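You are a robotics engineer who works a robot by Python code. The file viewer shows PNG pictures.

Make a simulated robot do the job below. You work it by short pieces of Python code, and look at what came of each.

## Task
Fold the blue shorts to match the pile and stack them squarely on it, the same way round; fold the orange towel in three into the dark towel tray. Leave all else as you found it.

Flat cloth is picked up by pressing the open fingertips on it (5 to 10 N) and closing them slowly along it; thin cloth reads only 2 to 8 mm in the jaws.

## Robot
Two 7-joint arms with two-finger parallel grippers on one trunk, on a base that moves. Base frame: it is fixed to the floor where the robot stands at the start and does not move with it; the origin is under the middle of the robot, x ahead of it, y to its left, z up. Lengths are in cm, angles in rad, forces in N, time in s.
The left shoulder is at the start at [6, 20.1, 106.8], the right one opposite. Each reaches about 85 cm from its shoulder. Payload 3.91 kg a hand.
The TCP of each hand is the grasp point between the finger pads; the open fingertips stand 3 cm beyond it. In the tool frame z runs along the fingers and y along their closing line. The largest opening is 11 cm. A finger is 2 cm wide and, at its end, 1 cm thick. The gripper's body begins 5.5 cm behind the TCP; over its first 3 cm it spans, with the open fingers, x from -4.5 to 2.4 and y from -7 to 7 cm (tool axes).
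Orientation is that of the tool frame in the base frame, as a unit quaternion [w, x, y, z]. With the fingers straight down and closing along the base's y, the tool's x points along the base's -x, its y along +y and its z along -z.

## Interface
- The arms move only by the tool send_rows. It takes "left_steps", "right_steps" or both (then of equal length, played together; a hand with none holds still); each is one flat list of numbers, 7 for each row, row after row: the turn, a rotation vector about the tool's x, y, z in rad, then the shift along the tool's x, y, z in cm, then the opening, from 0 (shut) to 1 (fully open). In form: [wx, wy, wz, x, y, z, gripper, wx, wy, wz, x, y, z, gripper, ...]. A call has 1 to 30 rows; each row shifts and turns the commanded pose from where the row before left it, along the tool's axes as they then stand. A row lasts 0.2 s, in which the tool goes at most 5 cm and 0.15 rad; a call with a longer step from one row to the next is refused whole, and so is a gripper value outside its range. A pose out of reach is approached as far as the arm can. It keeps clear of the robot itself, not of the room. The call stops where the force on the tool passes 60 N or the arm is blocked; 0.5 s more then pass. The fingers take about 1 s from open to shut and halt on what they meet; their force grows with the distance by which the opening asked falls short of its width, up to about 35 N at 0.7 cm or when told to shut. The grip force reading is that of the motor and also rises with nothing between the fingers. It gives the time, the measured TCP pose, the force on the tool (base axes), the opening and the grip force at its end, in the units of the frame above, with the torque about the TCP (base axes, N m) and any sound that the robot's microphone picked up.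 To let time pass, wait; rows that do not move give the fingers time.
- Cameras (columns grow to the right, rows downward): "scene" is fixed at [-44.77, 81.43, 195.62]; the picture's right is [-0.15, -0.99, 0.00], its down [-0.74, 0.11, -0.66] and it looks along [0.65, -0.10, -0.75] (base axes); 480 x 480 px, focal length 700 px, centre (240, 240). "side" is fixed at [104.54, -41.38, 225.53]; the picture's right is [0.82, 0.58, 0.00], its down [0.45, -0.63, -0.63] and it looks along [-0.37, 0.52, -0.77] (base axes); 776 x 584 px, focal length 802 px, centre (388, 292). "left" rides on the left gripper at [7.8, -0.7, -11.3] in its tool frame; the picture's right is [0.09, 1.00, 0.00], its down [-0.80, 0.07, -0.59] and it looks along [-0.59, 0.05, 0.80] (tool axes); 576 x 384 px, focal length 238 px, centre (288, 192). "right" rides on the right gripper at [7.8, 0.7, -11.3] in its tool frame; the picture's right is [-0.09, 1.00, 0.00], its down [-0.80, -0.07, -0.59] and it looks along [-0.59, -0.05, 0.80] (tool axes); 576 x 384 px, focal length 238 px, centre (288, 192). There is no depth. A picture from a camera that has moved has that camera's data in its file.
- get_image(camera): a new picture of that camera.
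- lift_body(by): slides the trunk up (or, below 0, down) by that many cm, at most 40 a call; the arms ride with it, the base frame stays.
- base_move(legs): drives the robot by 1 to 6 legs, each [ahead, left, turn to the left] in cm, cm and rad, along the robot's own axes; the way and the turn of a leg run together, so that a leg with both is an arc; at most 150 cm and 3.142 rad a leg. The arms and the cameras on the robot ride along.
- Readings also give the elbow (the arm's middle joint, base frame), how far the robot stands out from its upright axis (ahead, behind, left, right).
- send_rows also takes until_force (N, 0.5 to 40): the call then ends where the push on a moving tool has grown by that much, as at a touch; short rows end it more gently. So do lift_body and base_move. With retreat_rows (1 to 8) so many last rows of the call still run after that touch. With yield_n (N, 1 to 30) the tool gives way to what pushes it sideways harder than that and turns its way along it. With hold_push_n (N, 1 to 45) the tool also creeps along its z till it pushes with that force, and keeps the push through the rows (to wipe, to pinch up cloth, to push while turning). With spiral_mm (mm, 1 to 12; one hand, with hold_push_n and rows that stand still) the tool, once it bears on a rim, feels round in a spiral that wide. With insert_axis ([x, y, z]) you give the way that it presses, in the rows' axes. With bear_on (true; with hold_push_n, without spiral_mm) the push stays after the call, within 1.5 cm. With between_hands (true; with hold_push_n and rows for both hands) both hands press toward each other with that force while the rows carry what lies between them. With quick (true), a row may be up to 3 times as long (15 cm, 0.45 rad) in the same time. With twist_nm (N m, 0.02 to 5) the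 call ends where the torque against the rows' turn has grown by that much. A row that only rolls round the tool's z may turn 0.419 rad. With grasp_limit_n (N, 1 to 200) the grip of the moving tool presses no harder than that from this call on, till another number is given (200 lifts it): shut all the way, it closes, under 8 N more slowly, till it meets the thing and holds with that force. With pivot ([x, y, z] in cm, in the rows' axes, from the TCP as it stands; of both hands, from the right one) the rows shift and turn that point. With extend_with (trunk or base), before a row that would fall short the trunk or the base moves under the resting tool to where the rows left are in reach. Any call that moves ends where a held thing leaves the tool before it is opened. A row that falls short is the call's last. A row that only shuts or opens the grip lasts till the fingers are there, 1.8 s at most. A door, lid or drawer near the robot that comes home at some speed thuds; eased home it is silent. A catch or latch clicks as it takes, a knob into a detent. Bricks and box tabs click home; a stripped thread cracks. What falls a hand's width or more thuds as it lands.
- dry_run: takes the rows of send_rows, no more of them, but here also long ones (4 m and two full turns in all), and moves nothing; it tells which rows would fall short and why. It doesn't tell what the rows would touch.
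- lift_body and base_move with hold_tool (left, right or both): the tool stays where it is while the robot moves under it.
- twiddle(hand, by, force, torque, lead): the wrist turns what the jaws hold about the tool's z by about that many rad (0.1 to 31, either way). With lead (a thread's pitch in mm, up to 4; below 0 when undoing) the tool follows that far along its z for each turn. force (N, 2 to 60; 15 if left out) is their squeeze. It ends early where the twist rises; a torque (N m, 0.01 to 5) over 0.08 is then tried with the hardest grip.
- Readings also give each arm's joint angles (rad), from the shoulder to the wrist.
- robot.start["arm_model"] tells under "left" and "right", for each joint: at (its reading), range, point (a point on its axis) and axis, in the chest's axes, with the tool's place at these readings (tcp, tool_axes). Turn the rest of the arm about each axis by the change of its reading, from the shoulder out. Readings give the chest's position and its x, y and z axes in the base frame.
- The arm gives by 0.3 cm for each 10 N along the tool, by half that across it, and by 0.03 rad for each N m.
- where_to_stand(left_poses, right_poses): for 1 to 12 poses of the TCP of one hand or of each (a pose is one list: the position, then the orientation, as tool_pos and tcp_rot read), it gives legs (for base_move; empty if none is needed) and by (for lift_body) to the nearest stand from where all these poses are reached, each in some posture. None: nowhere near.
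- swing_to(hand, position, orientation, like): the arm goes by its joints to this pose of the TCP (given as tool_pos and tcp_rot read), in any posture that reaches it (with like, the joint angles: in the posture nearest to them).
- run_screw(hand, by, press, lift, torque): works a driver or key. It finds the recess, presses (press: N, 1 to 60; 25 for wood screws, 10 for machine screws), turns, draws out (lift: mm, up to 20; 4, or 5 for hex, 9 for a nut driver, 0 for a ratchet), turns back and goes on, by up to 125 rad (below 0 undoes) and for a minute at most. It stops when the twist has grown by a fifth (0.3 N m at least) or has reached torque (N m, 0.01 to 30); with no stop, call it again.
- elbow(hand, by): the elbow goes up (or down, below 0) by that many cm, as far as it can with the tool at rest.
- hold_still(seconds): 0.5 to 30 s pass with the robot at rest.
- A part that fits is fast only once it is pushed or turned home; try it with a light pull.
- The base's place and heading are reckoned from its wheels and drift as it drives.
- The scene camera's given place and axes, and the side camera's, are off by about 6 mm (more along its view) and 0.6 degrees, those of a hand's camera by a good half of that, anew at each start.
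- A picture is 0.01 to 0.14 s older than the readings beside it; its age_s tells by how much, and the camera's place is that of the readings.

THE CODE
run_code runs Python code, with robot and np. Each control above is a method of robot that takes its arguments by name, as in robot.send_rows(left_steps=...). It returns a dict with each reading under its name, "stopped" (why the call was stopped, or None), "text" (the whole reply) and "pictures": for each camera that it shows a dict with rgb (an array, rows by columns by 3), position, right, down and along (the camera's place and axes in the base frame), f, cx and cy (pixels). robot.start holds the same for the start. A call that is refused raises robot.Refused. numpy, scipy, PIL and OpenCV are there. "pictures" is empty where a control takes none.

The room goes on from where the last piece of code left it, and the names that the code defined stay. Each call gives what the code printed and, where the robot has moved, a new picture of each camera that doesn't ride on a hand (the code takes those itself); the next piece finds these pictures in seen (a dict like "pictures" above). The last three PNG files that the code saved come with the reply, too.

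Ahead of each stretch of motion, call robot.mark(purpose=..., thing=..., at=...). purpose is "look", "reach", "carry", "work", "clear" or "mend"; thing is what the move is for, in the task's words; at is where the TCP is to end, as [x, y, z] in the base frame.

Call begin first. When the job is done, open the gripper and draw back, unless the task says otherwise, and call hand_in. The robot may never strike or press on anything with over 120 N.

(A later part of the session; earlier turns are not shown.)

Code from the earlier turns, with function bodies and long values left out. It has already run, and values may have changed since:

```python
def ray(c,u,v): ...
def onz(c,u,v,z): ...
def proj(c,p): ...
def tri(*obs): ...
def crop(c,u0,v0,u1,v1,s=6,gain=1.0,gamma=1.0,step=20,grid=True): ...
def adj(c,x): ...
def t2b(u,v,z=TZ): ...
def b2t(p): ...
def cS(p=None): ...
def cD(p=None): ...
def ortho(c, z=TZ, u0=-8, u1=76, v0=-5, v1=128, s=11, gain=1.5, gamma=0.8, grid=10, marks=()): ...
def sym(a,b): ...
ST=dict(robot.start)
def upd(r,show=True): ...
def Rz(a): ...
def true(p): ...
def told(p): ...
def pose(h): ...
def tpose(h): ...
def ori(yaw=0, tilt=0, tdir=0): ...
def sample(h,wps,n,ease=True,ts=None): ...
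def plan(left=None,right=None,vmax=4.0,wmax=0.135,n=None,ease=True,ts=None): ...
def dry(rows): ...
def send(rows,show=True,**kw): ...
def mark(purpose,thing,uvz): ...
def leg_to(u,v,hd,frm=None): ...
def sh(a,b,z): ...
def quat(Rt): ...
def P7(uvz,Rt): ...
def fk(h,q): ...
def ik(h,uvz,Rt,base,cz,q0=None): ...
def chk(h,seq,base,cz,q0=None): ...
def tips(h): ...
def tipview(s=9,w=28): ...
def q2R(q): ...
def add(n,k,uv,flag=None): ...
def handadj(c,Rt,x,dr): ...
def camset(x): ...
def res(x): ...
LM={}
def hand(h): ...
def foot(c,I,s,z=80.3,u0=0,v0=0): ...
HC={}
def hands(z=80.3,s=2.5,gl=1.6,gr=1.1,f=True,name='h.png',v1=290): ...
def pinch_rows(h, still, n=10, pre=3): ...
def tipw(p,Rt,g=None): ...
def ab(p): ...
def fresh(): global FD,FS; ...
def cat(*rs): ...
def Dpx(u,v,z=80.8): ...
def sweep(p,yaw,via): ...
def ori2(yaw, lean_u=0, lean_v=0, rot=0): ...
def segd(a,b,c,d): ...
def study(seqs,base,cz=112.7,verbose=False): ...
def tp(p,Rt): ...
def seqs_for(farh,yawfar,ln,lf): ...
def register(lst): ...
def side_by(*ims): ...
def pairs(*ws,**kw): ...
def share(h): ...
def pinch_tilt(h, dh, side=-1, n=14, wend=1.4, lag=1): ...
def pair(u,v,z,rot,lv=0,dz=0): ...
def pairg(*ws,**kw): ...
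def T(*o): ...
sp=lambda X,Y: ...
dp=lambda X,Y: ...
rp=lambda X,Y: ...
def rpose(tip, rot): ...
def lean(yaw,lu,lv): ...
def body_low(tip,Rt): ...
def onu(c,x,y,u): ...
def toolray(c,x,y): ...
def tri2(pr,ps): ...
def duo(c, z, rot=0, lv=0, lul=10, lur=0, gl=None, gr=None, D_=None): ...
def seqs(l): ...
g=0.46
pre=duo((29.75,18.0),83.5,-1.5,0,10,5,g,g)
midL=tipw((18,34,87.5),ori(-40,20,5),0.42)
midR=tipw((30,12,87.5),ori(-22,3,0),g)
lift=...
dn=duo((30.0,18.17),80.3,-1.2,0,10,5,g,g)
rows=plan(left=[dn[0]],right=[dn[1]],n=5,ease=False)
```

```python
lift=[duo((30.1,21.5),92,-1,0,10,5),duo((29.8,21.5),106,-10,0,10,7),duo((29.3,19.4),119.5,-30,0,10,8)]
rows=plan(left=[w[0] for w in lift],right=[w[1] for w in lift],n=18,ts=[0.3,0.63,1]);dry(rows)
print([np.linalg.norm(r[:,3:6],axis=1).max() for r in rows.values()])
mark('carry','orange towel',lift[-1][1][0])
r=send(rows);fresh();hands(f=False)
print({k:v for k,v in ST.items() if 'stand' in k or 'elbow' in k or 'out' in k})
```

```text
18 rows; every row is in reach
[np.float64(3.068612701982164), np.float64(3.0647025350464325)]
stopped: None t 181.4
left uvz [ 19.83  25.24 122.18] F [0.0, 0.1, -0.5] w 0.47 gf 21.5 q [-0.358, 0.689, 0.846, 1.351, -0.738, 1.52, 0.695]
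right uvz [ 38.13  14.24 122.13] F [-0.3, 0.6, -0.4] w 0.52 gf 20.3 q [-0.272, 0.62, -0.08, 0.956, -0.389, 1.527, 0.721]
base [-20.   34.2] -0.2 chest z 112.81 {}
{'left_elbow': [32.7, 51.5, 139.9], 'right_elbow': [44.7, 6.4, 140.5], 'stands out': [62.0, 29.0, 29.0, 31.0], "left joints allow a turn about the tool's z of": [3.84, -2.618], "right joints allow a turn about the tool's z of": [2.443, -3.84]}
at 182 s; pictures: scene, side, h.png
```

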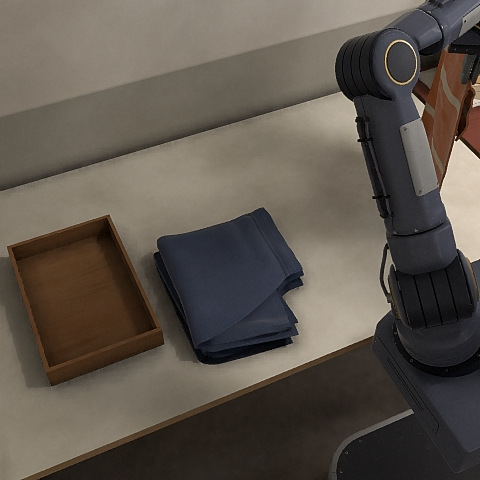

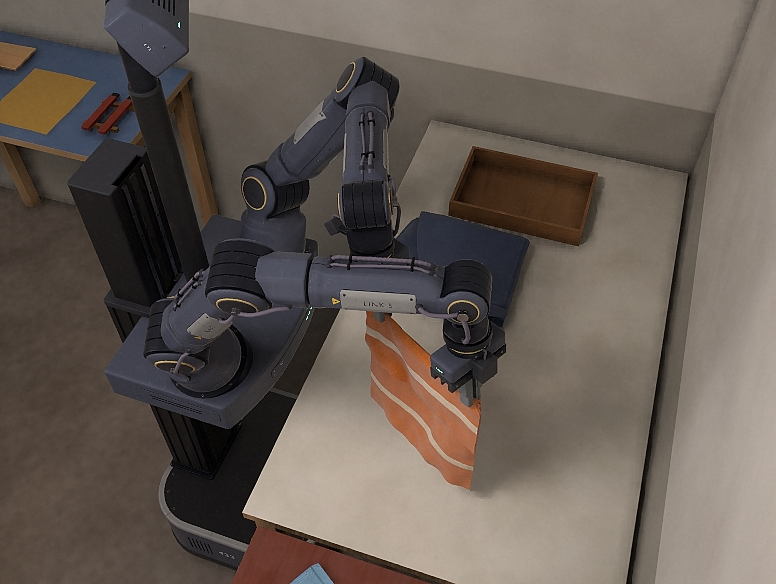

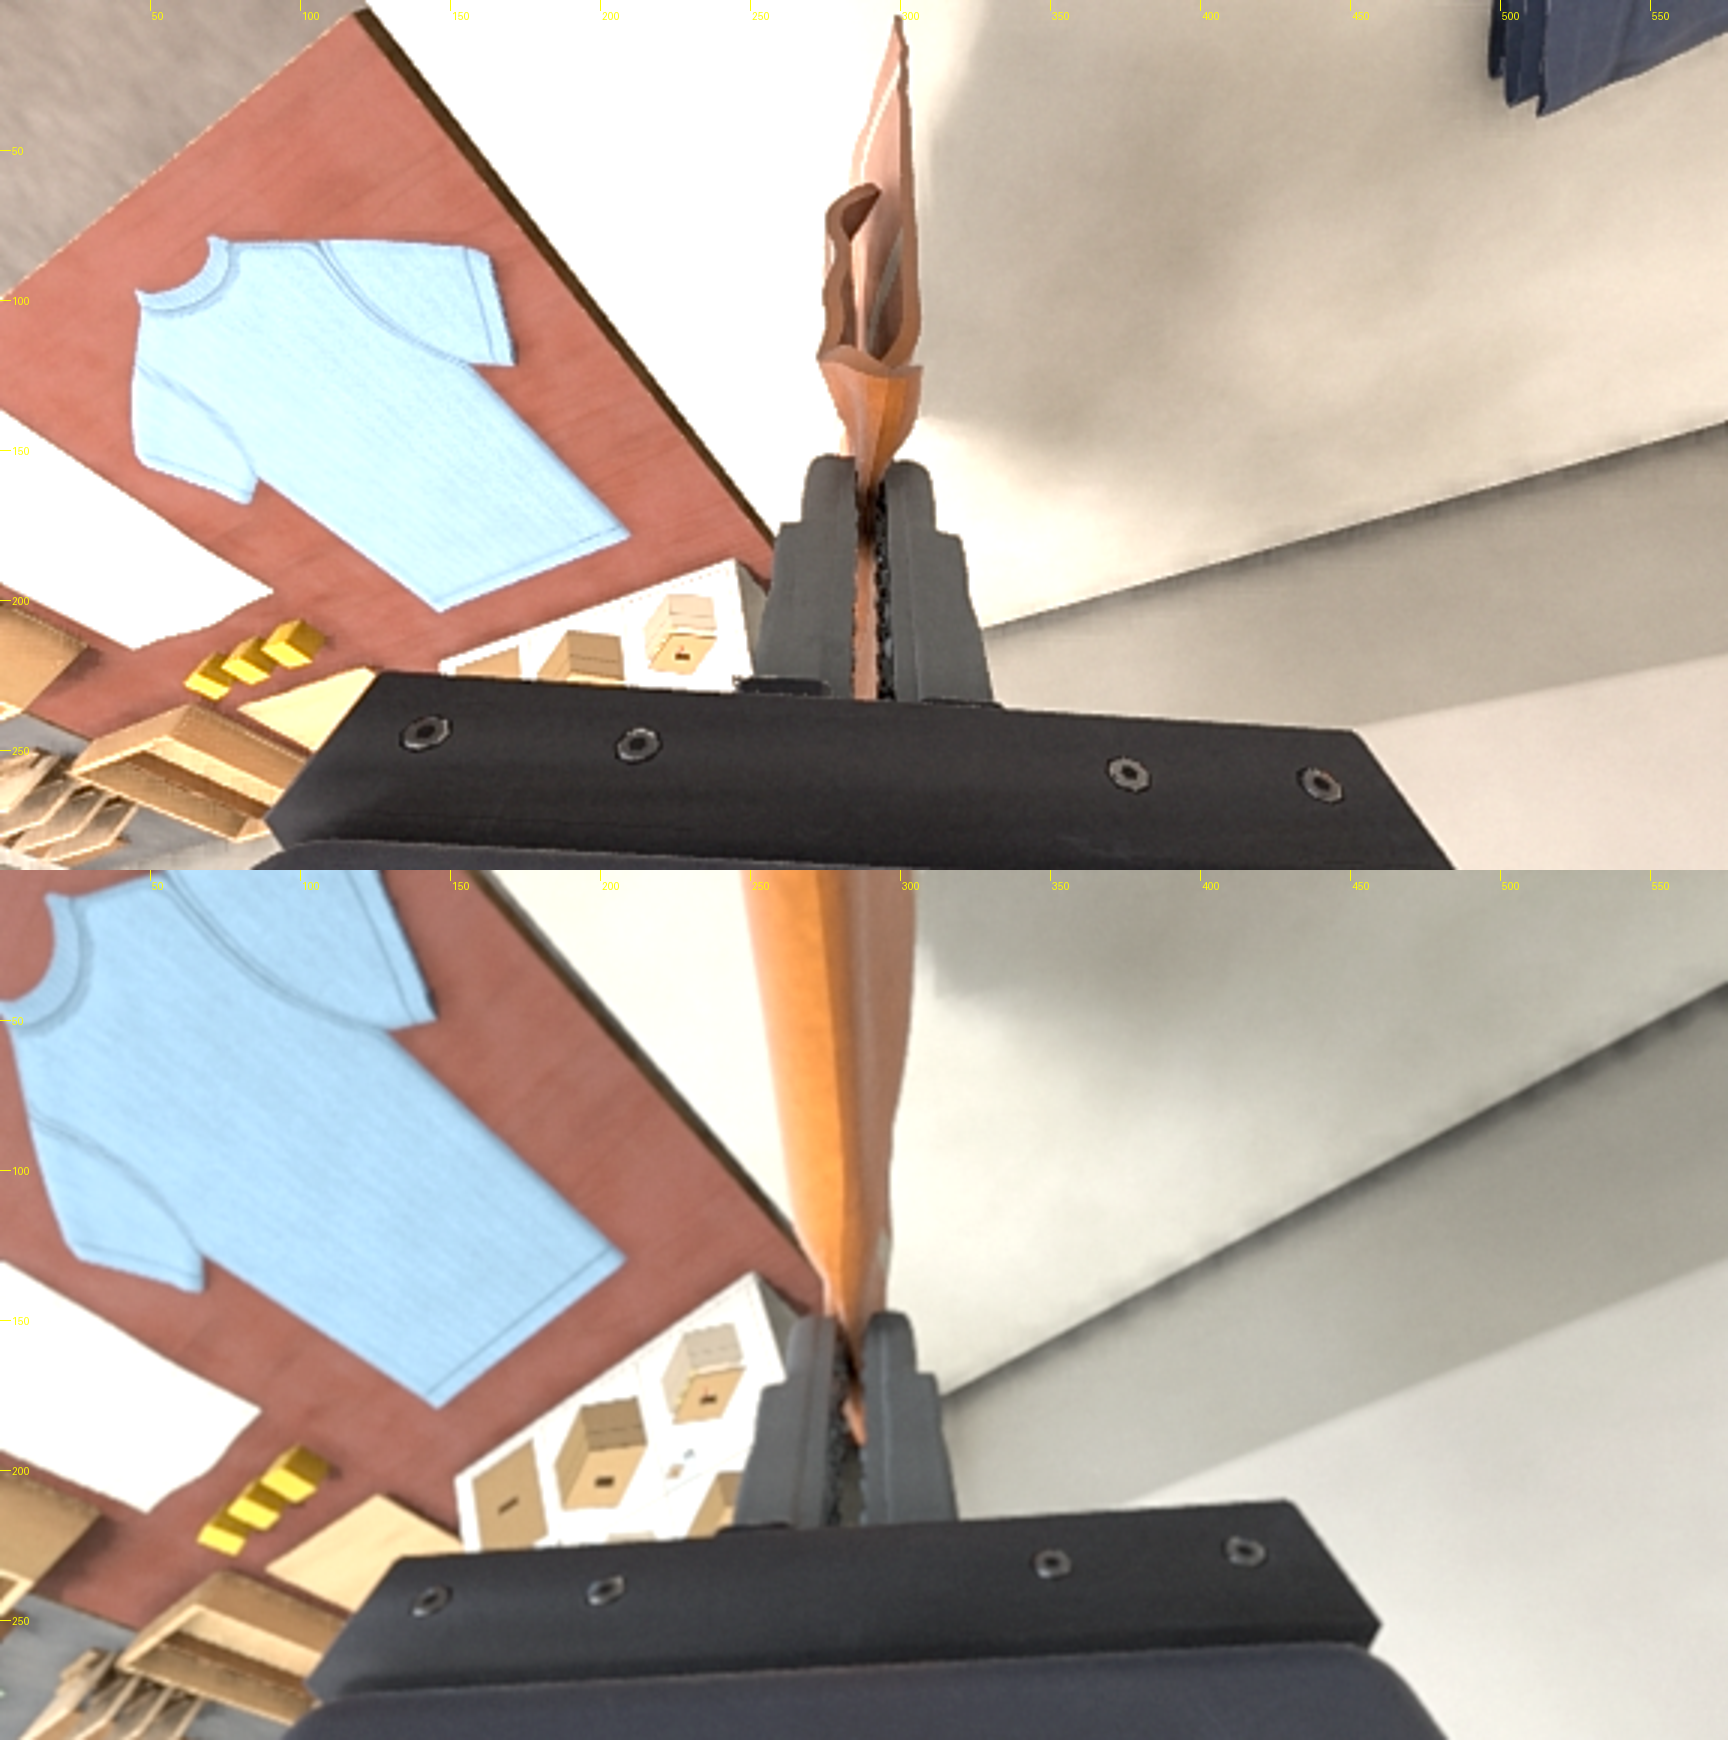

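```python
mark('carry','orange towel',(42.6,93,122.2))
leg=leg_to(-18,81,30);print(leg)
r=robot.base_move(legs=[leg]);upd(r)
fresh();hands(f=False)
```

```text
[14.152143045704936, 45.191669393034765, 0.5266972492706962]
stopped: None t 184.7
left uvz [ 20.66  93.48 122.16] F [0.0, 0.4, -0.3] w 0.47 gf 21.6 q [-0.358, 0.689, 0.848, 1.353, -0.738, 1.52, 0.691]
right uvz [ 42.02  93.38 122.17] F [-0.8, 0.6, -0.2] w 0.5 gf 19.6 q [-0.272, 0.62, -0.08, 0.955, -0.389, 1.531, 0.717]
base [-18.3  81.1] 30.6 chest z 112.82 {}
at 185 s; pictures: scene, side, h.png
```

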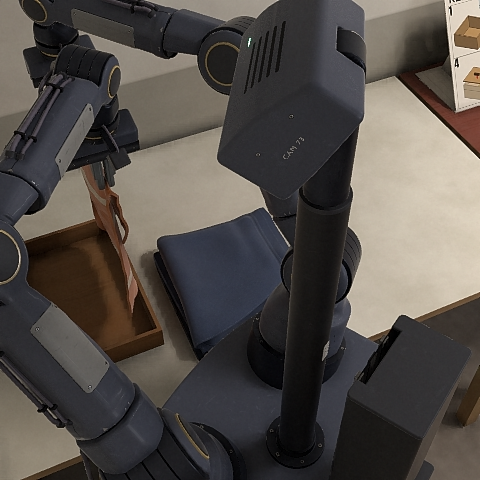

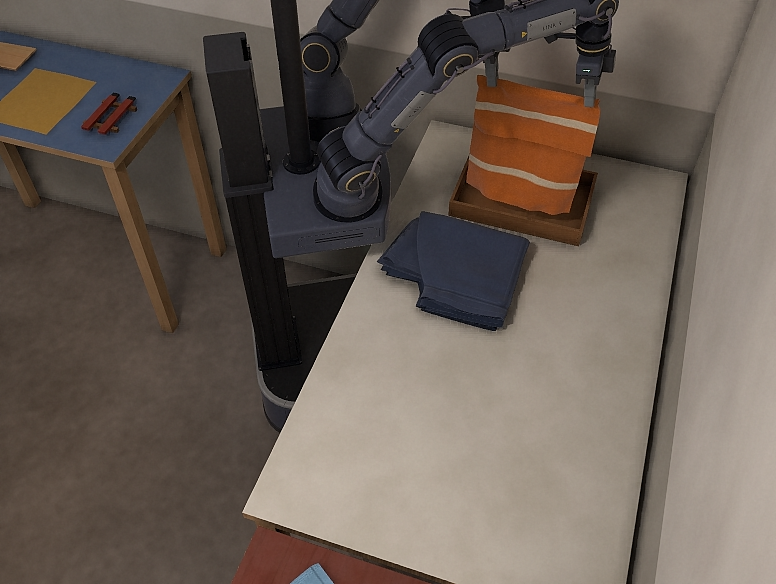

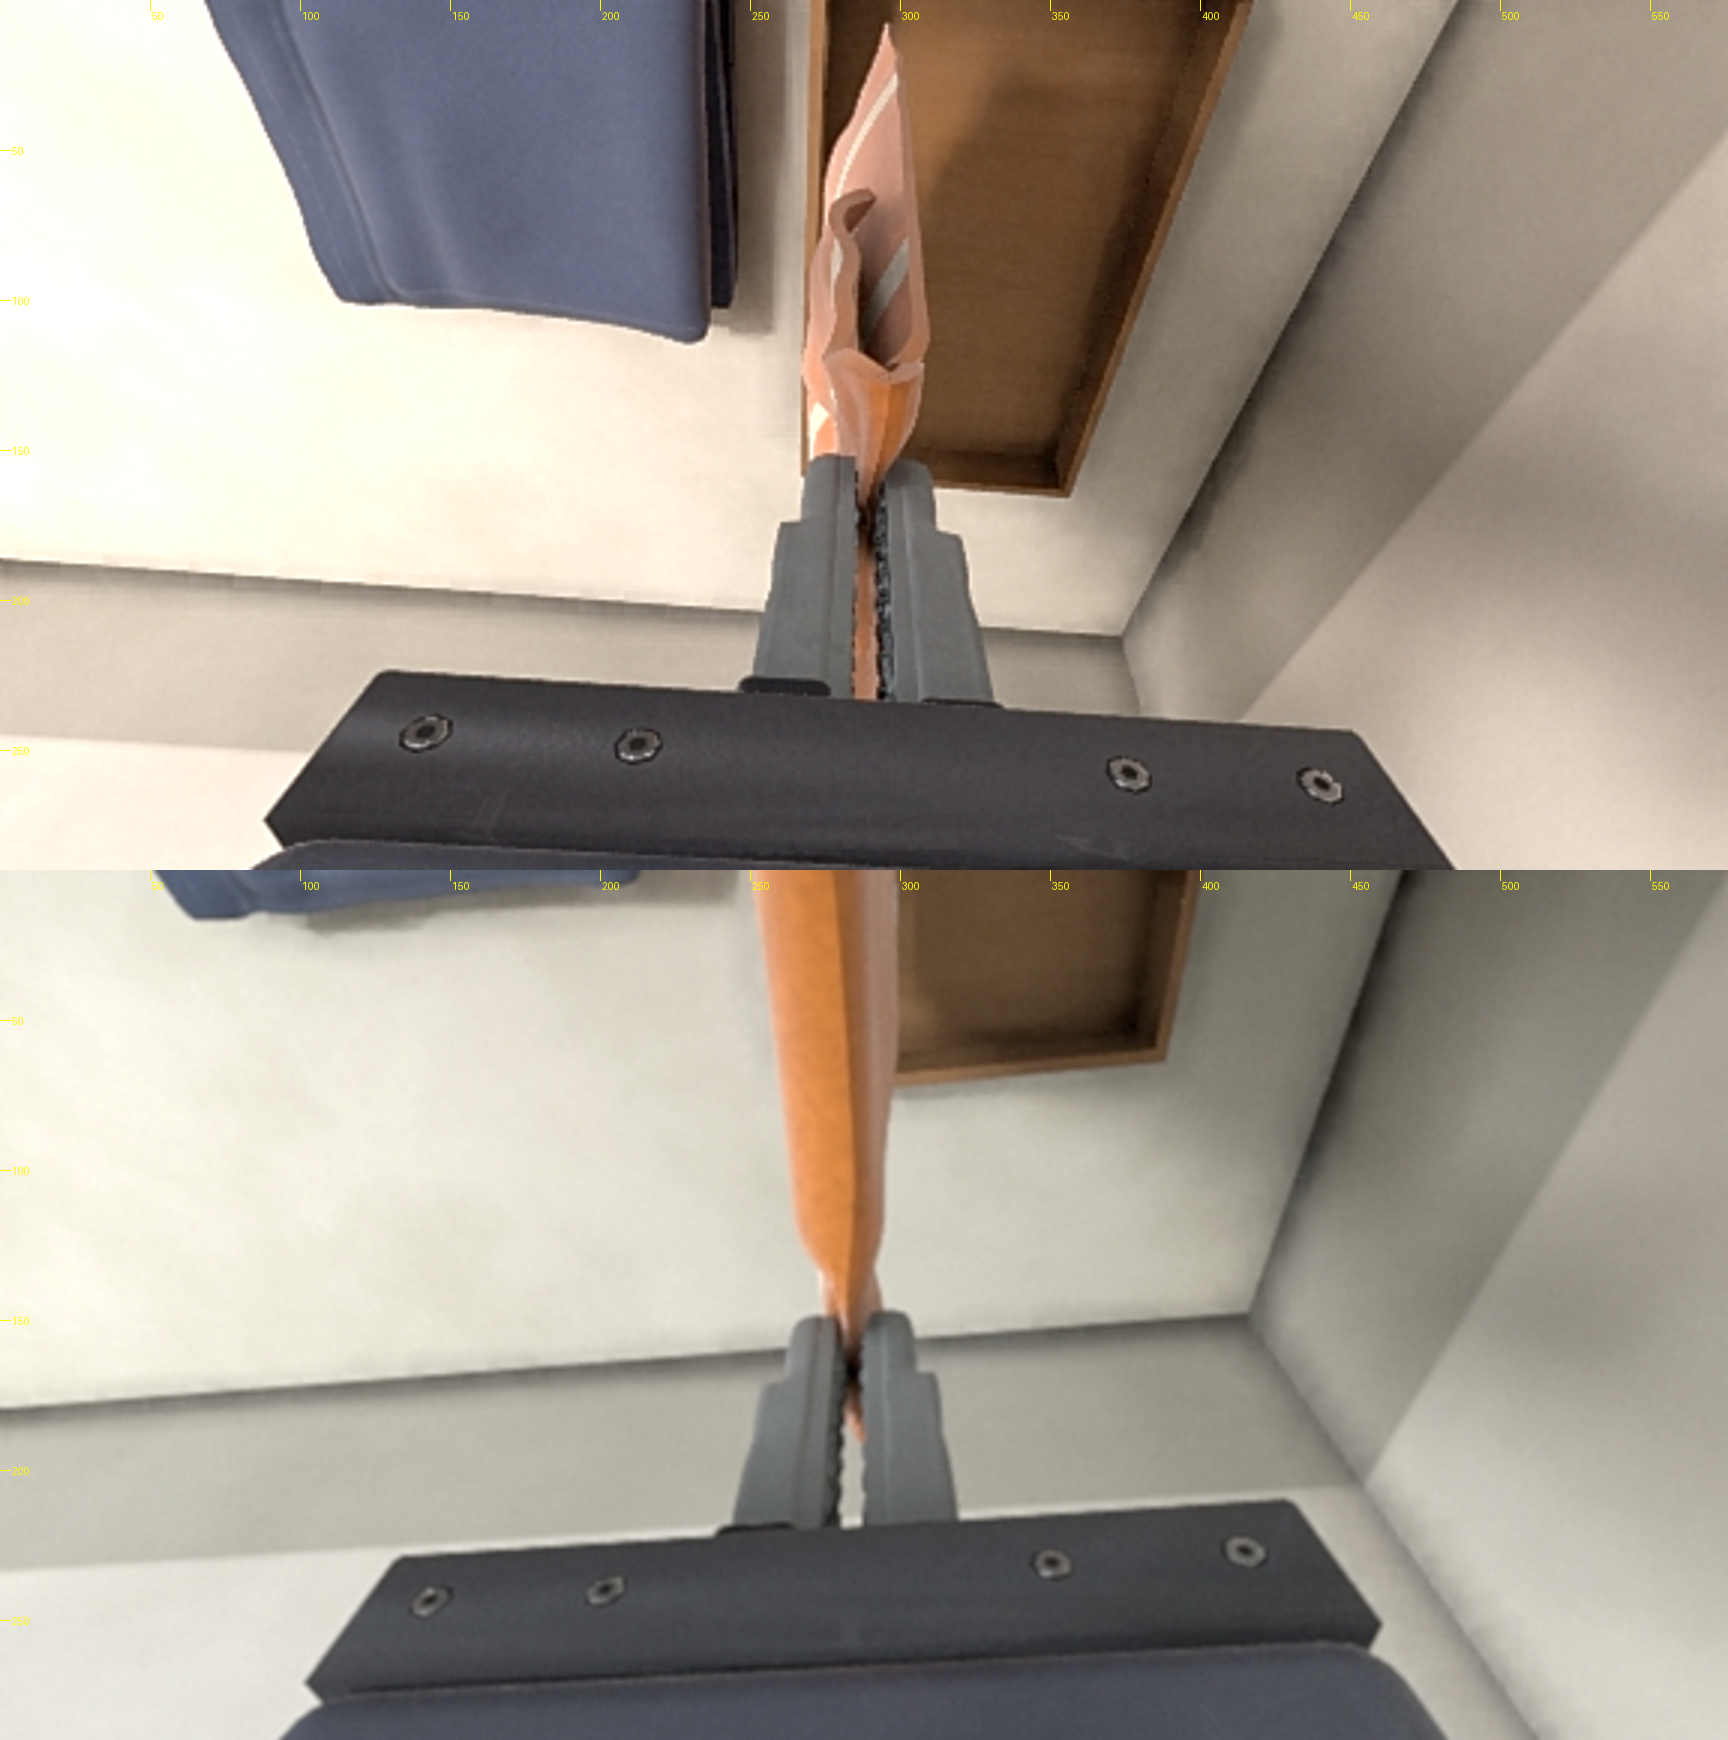

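```python
print({k:b2t(v).round(1) for k,v in LM.items()})
for h,uv in(('left',(356.7,165.7)),('right',(388.3,63.7))):
    print(h,proj(HC[h],LM['tray fl top']).round(1),uv,b2t(onz(HC[h],*uv,LM['tray fl top'][2])).round(2))
for uv in[(269.5,5),(267,158),(417,2)]: print(uv,b2t(onz(HC['left'],*uv,85)).round(2))
print(b2t(onz(HC['right'],299,72.3,85)).round(2))
fresh();hands(f=False)
side_by(crop(FD,435,60,615,255,s=5,gain=1.5),crop(FS,50,140,190,380,s=4,gain=1.8)).save('a.png')
```

```text
{'crotch': array([33.6, 25. , 80.2]), 'waist far': array([57.3, 50.7, 80.6]), 'seam': array([37. , 47.3, 80.3]), 'towel corner': array([44.1, 67.1, 80.1]), 'tray nr top': array([15.3, 89.7, 85. ]), 'tray nr bot': array([15.3, 89.8, 79.9]), 'tray nl top': array([ 15.4, 112.1,  84.9]), 'tray fl top': array([ 48.6, 112.1,  84.7]), 'table corner': array([ 0.1, -0.1, 79.9]), 'hem near': array([-0.2, 10.8, 80.7]), 'pile far right': array([36.8, 57.8, 82.2]), 'pile far left': array([35.6, 84.3, 83. ]), 'pile hem low': array([ 5.7, 65.4, 81.8]), 'pile hem up': array([ 7.7, 64.2, 82. ]), 'pile hem bottom': array([ 4.9, 66.6, 80.2]), 'pile waist up': array([17.6, 57.7, 82.1]), 'pile waist low': array([16.5, 58.3, 80.6]), 'table far right': array([71.6,  0.1, 79.9]), 'table near left': array([ -0. , 124.9,  79.9]), 'table far left': array([ 71.6, 125.3,  79.9]), 'notch near': array([ 5.5, 29.1, 80.3]), 'hem inner near': array([27.4,  6.8, 80.1]), 'hem inner far': array([34.4,  6. , 80.2]), 'waistband near': array([17.8, 52.4, 80.6])}
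left [354.8 167. ] (356.7, 165.7) [ 48.17 112.49  84.75]
right [386.1  66.8] (388.3, 63.7) [ 48.11 112.44  84.75]
(269.5, 5) [17.79 89.6  85.  ]
(267, 158) [47.83 89.86 85.  ]
(417, 2) [ 15.44 112.18  85.  ]
[48.16 95.85 85.  ]
at 188 s; pictures: h.png, a.png
```

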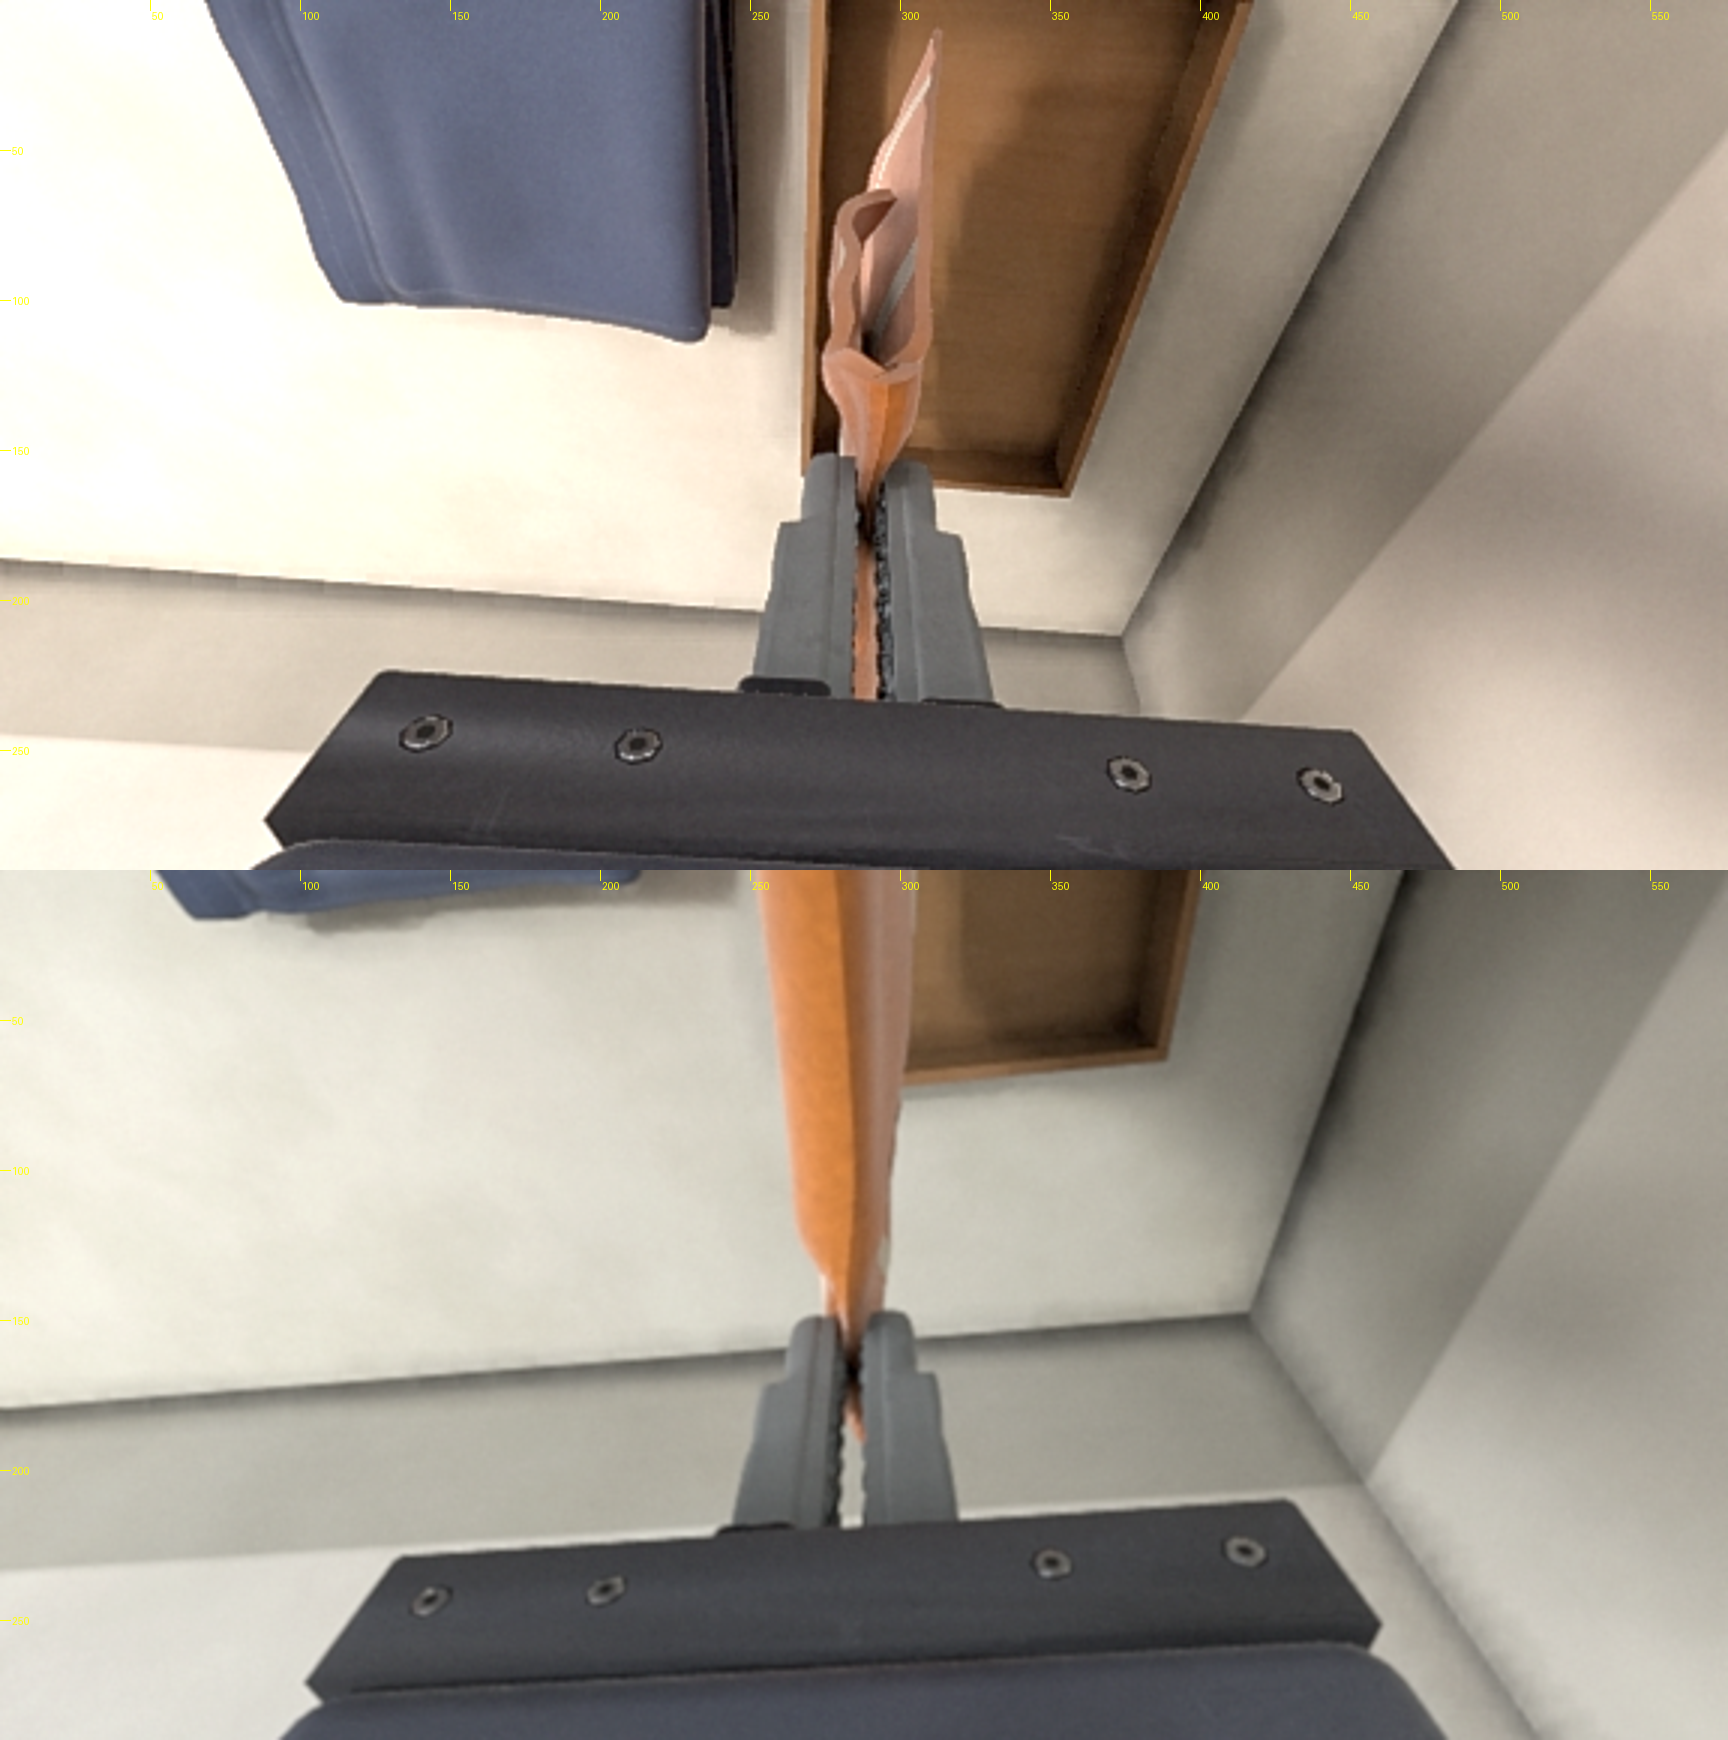

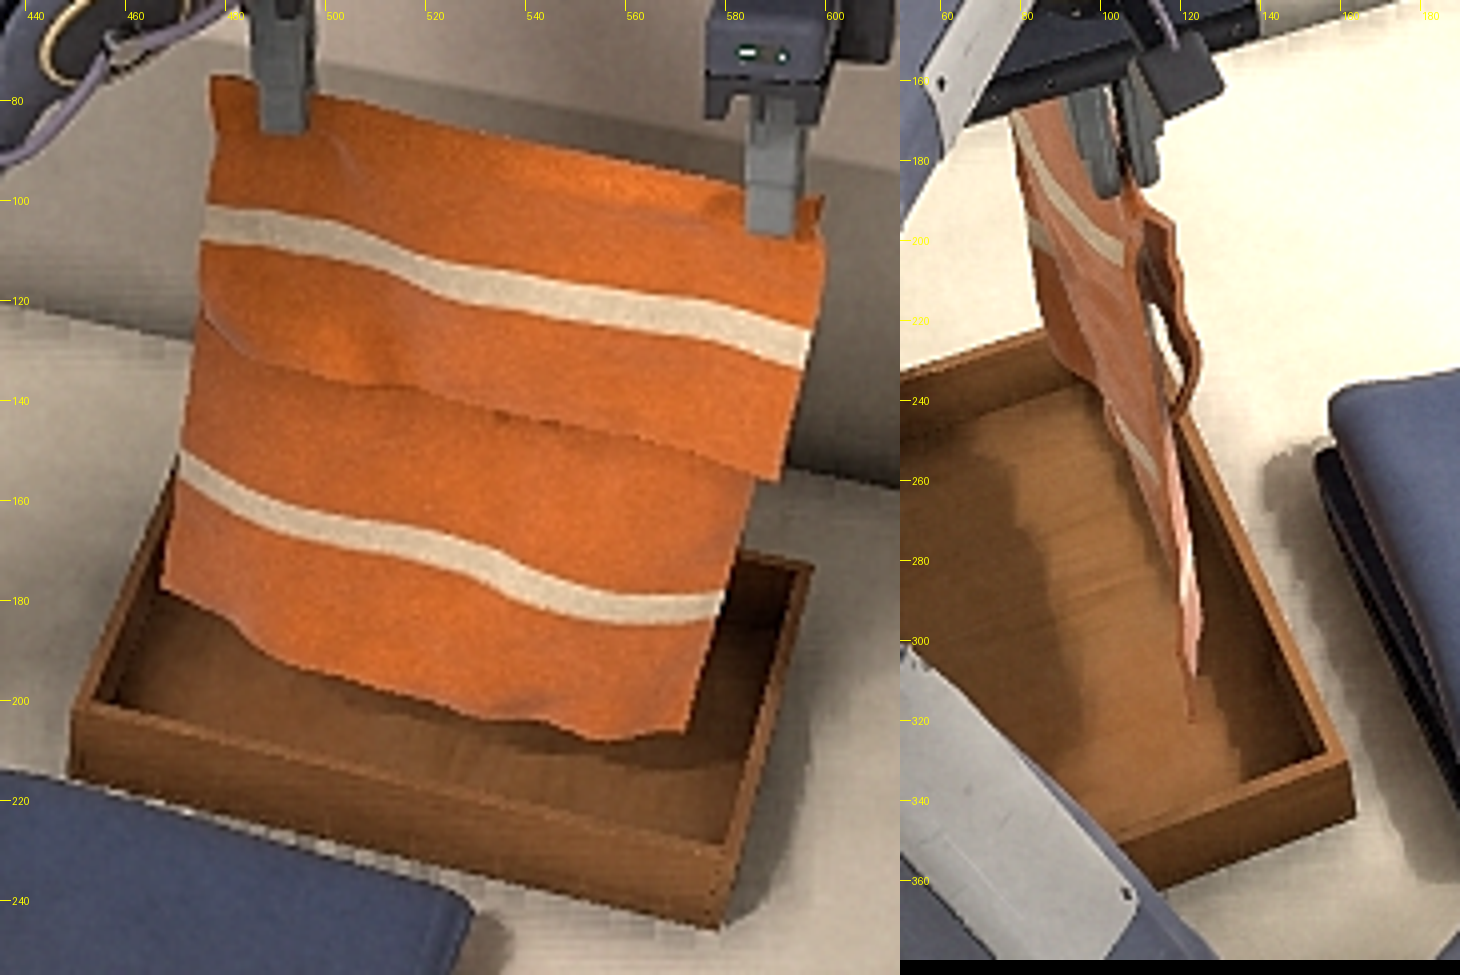

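```python
register([(HC['left'],'tray fl top',(356.7,165.7)),(HC['right'],'tray fl top',(388.3,63.7)),(HC['left'],'table far left',(374,212)),(HC['right'],'table far left',(416,147.5))])
r=robot.hold_still(seconds=4);upd(r)
import time
def tipx():
    c=hand('left');im=c['rgb'][:40,270:340].astype(int);m=(im[...,0]>105)&(im[...,2]>60)
    ys,xs=np.nonzero(m);return (xs[ys<ys.min()+3].mean()+270).round(1),ys.min()
print([tipx() for i in range(8)])
fresh();hands(f=False)
side_by(crop(FD,435,60,615,255,s=5,gain=1.5),crop(FS,50,140,190,380,s=4,gain=1.8)).save('a.png')
```

```text
drift [ 0.059 -0.25  -0.003] -> [ 0.112 -0.489 -0.01 ] [ 0.1  0.   0.6  0.1 -0.6 -0.2 -0.6 -0.2  0.1 -0.2 -0.9]
stopped: None t 194.0
left uvz [ 20.95  93.49 122.14] F [0.1, 0.2, -0.3] w 0.47 gf 21.6 q [-0.356, 0.689, 0.848, 1.353, -0.738, 1.52, 0.691]
right uvz [ 42.31  93.18 122.15] F [-1.3, 0.3, -0.6] w 0.5 gf 20.3 q [-0.272, 0.621, -0.08, 0.953, -0.389, 1.531, 0.716]
base [-18.1  81.2] 30.2 chest z 112.82 {}
[(np.float64(305.0), np.int64(10)), (np.float64(305.0), np.int64(10)), (np.float64(305.0), np.int64(10)), (np.float64(270.0), np.int64(1)), (np.float64(305.0), np.int64(10)), (np.float64(270.0), np.int64(0)), (np.float64(270.0), np.int64(0)), (np.float64(305.0), np.int64(10))]
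at 194 s; pictures: scene, side, h.png, a.png
```

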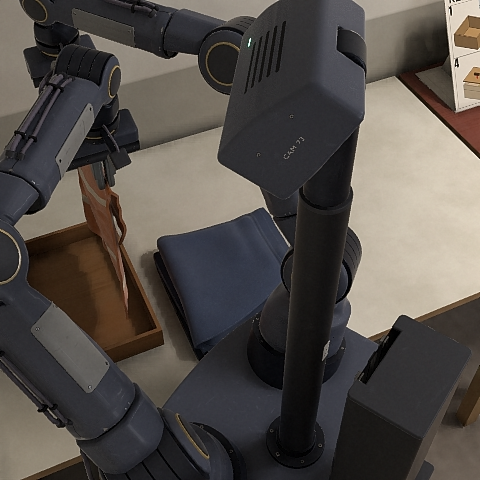

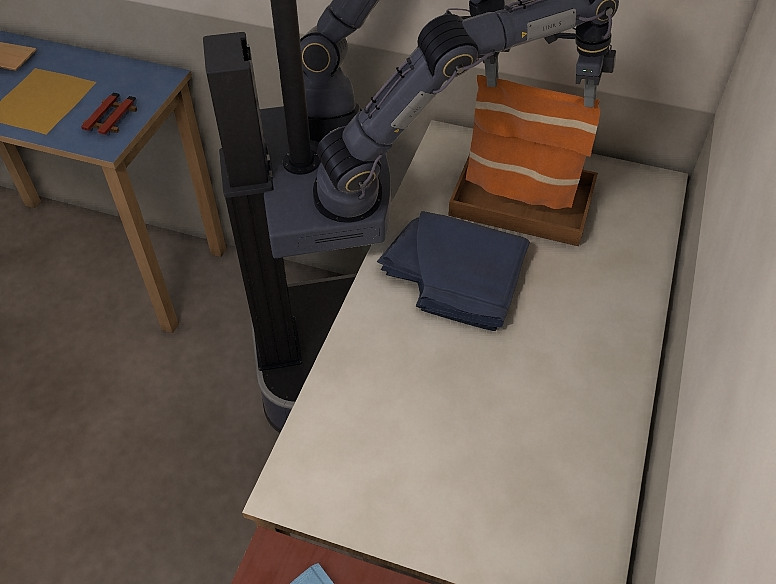

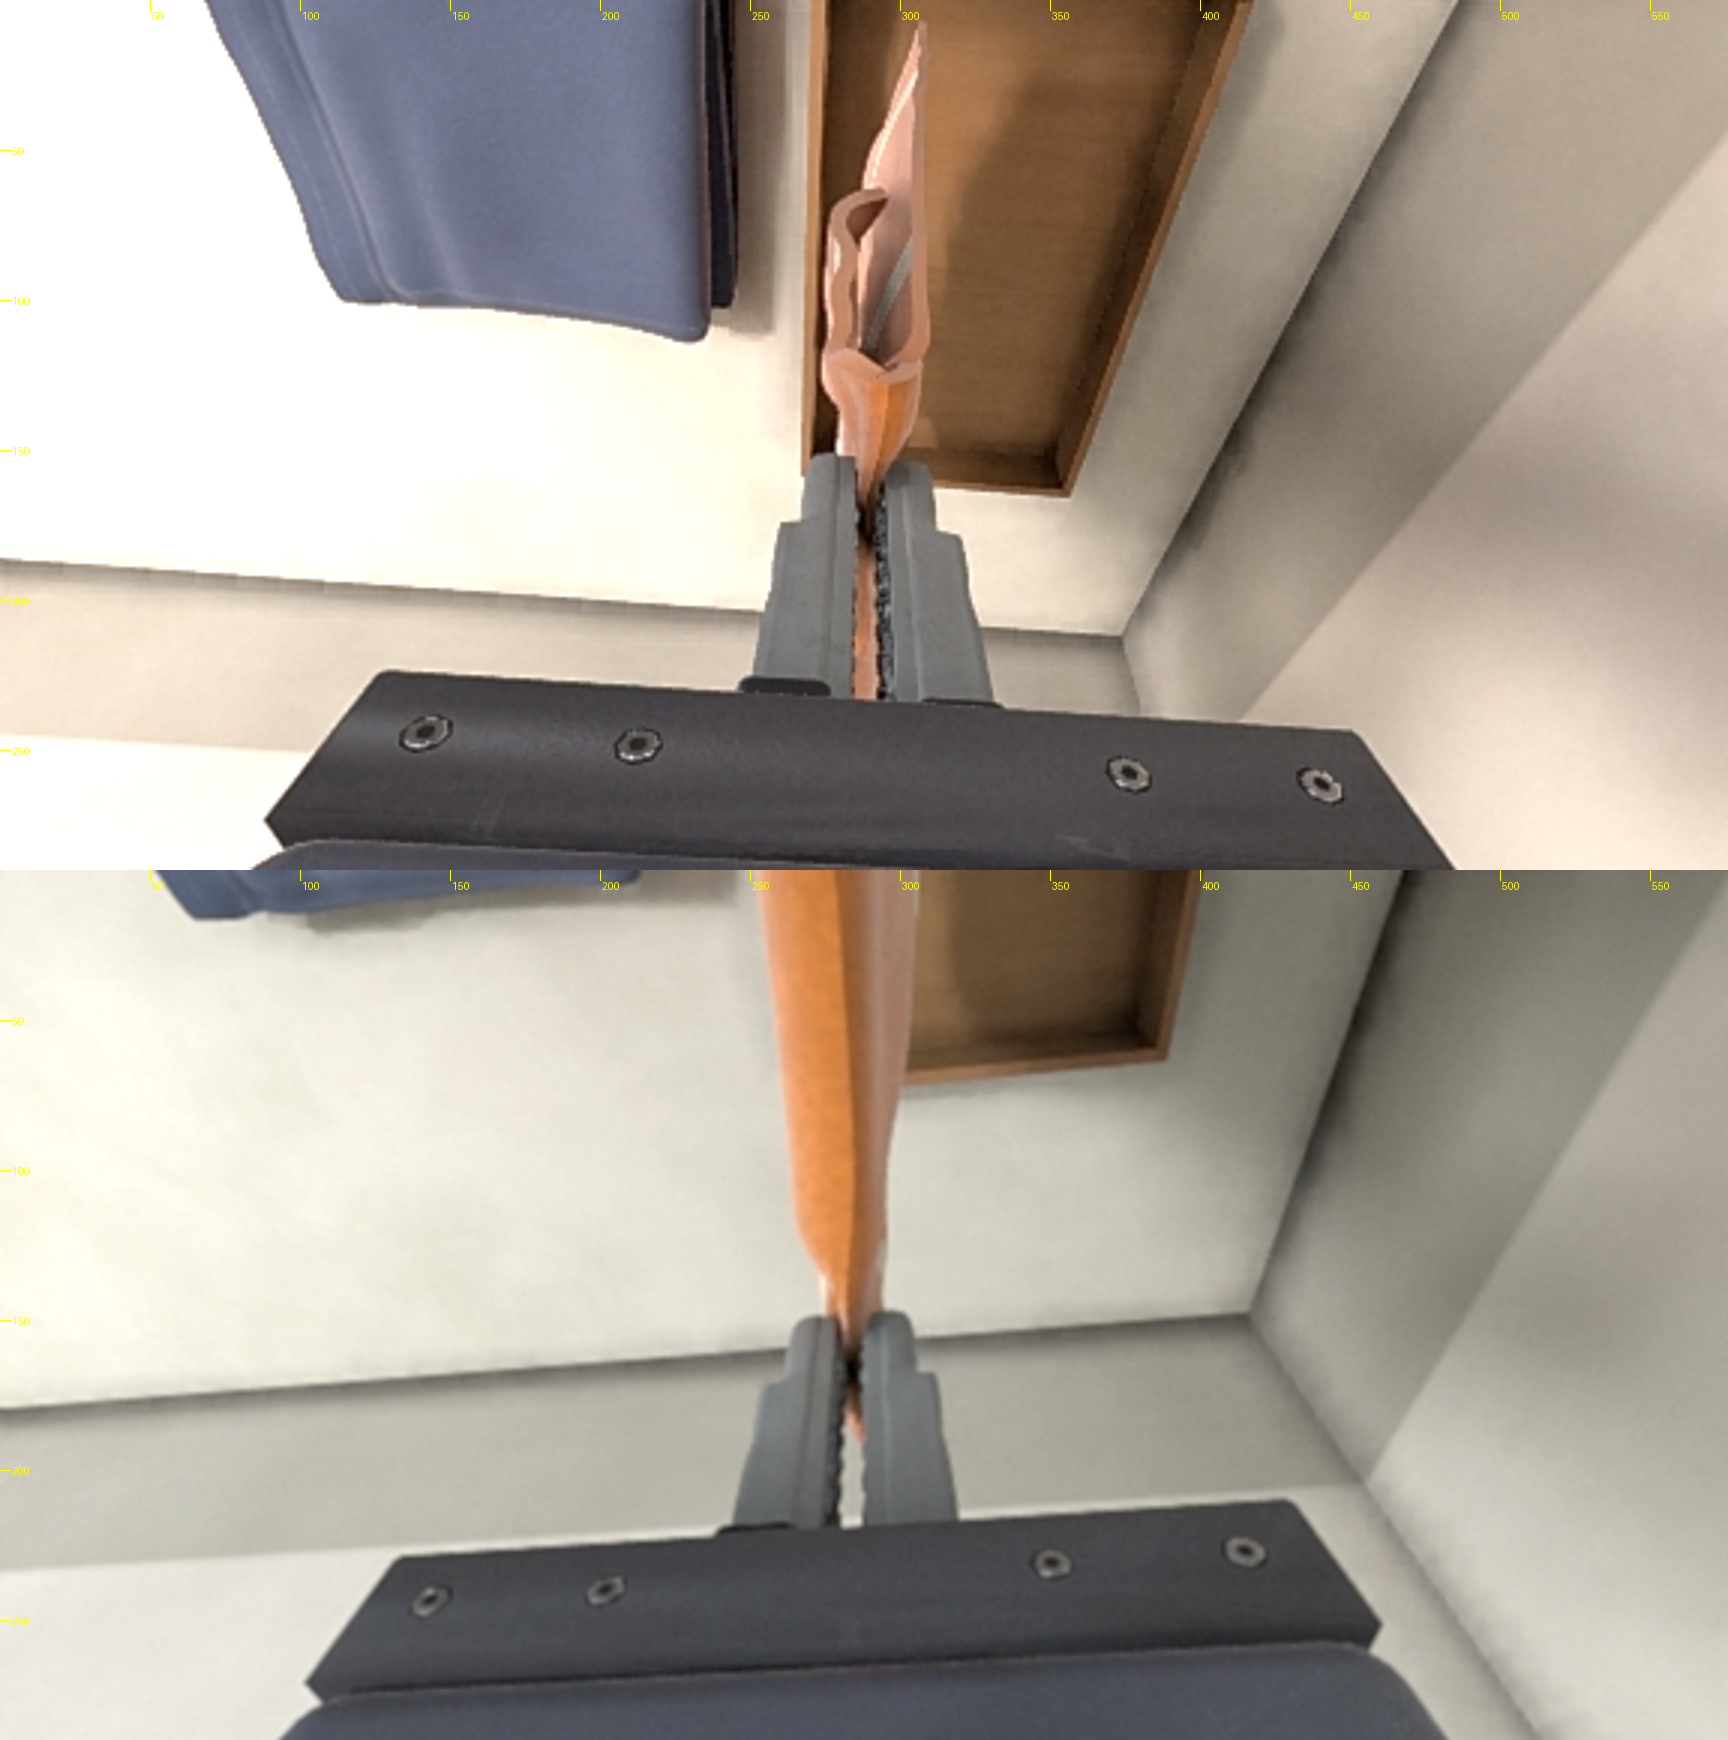

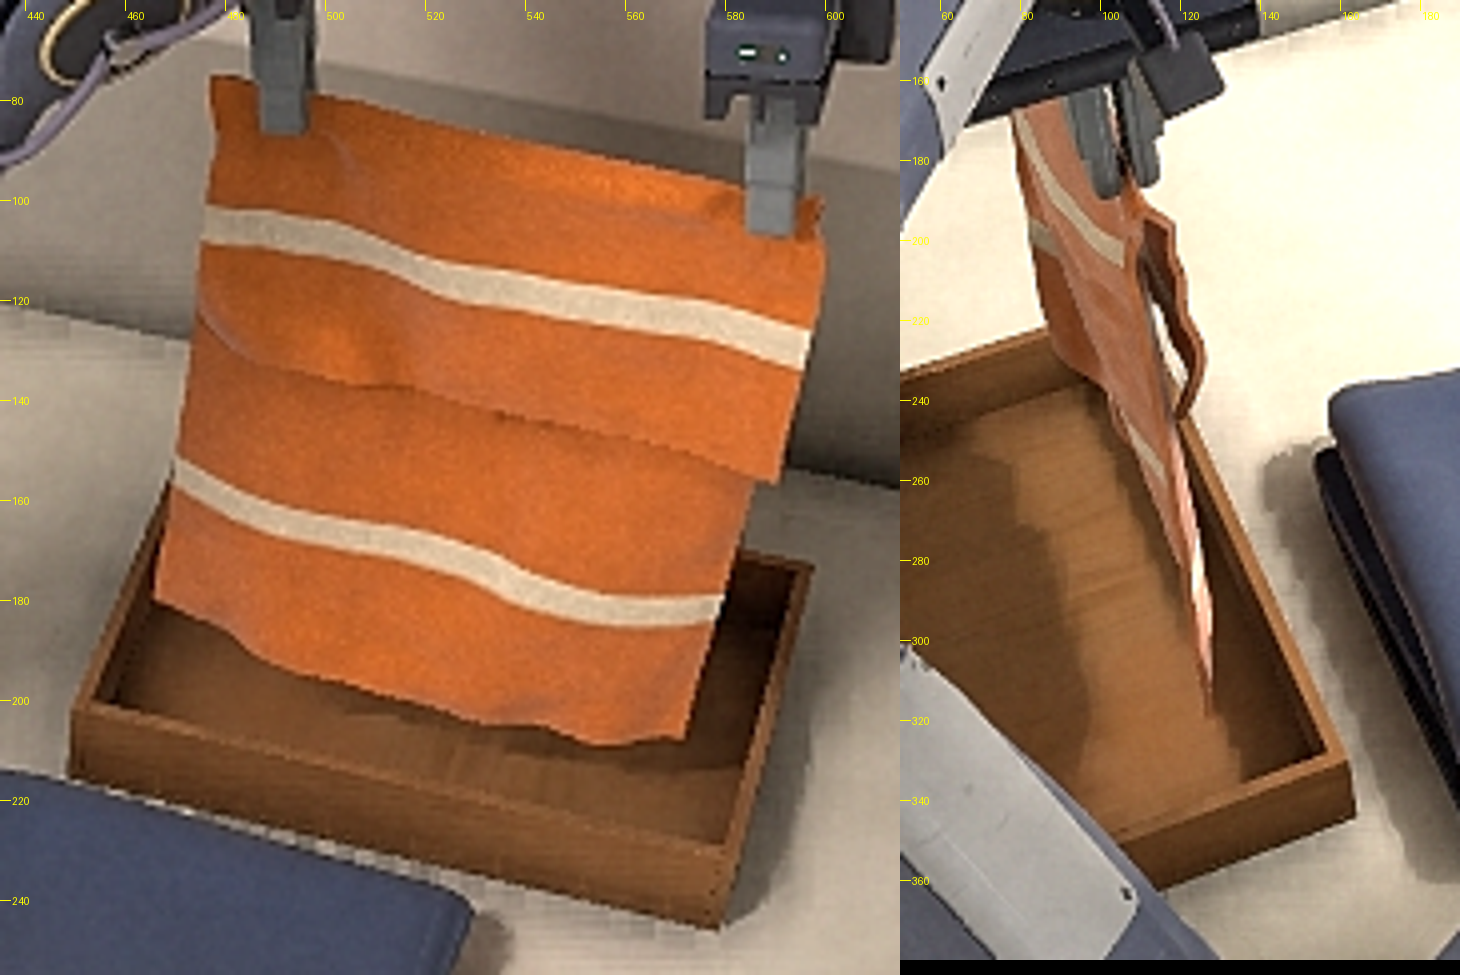

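```python
L_=HC['left']
print('bottom near',T((L_,306.5,7),(FS,127,319),(FD,465.6,180)))
print('bottom far',T((FS,88,229),(FD,571.6,208)))
def onv(c,x,y,v):
    o,d=ray(c,x,y);a=b2t(o);b=b2t(o+d)-a;return (a+b*(v-a[1])/b[1]).round(1)
for n,p in dict(bn=(465.6,180),b1=(490,193),b2=(530,204),b3=(555,209),bf=(571.6,208),flapfar=(590.5,156.5),flapmid=(535,143),flapnear=(484,132),topn=(477,75),topf=(599.5,99.5),topmid=(540,88)).items(): print(n,onv(FD,*p,93.3))
print('flap near corner',T((L_,295,63),(FS,119.5,244)))
# tray floor: inner far-left bottom corner
print('floor corner',T((L_,352,153),(HC['right'],378.5,51),(FD,586,186.5)))
print('floor near-left',T((FD,459,201),(FS,135,335)))
for h in('left','right'):
    p,Rt=tpose(h);print(h,(p+3*Rt[:,2]).round(2))
```

```text
bottom near (array([17.7, 95.2, 88.2]), [(np.float64(0.7), np.float64(2.4)), (np.float64(1.4), np.float64(0.8)), (np.float64(-0.1), np.float64(-0.5))])
bottom far (array([44.7, 95.4, 86.5]), [(np.float64(0.0), np.float64(0.1)), (np.float64(0.1), np.float64(-0.1))])
bn [18.1 93.3 89.9]
b1 [24.6 93.3 87.4]
b2 [34.8 93.3 86.8]
b3 [40.9 93.3 87. ]
bf [44.8 93.3 88.5]
flapfar [ 46.2  93.3 105.2]
flapmid [ 33.4  93.3 105.7]
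flapnear [ 21.4  93.3 105.7]
topn [ 18.5  93.3 120.7]
topf [ 45.1  93.3 120.6]
topmid [ 32.4  93.3 120.5]
flap near corner (array([ 19. ,  93.7, 107.8]), [(np.float64(1.6), np.float64(0.8)), (np.float64(1.0), np.float64(-0.0))])
floor corner (array([ 47.1, 110.9,  81.1]), [(np.float64(-0.6), np.float64(-1.2)), (np.float64(-0.4), np.float64(-1.3)), (np.float64(2.0), np.float64(-1.3))])
floor near-left (array([17.4, 94.1, 82.2]), [(np.float64(2.5), np.float64(-1.5)), (np.float64(3.0), np.float64(2.2))])
left [ 21.45  93.47 119.18]
right [ 42.73  93.19 119.18]
at 194 s; pictures: none, as the robot has not moved
```

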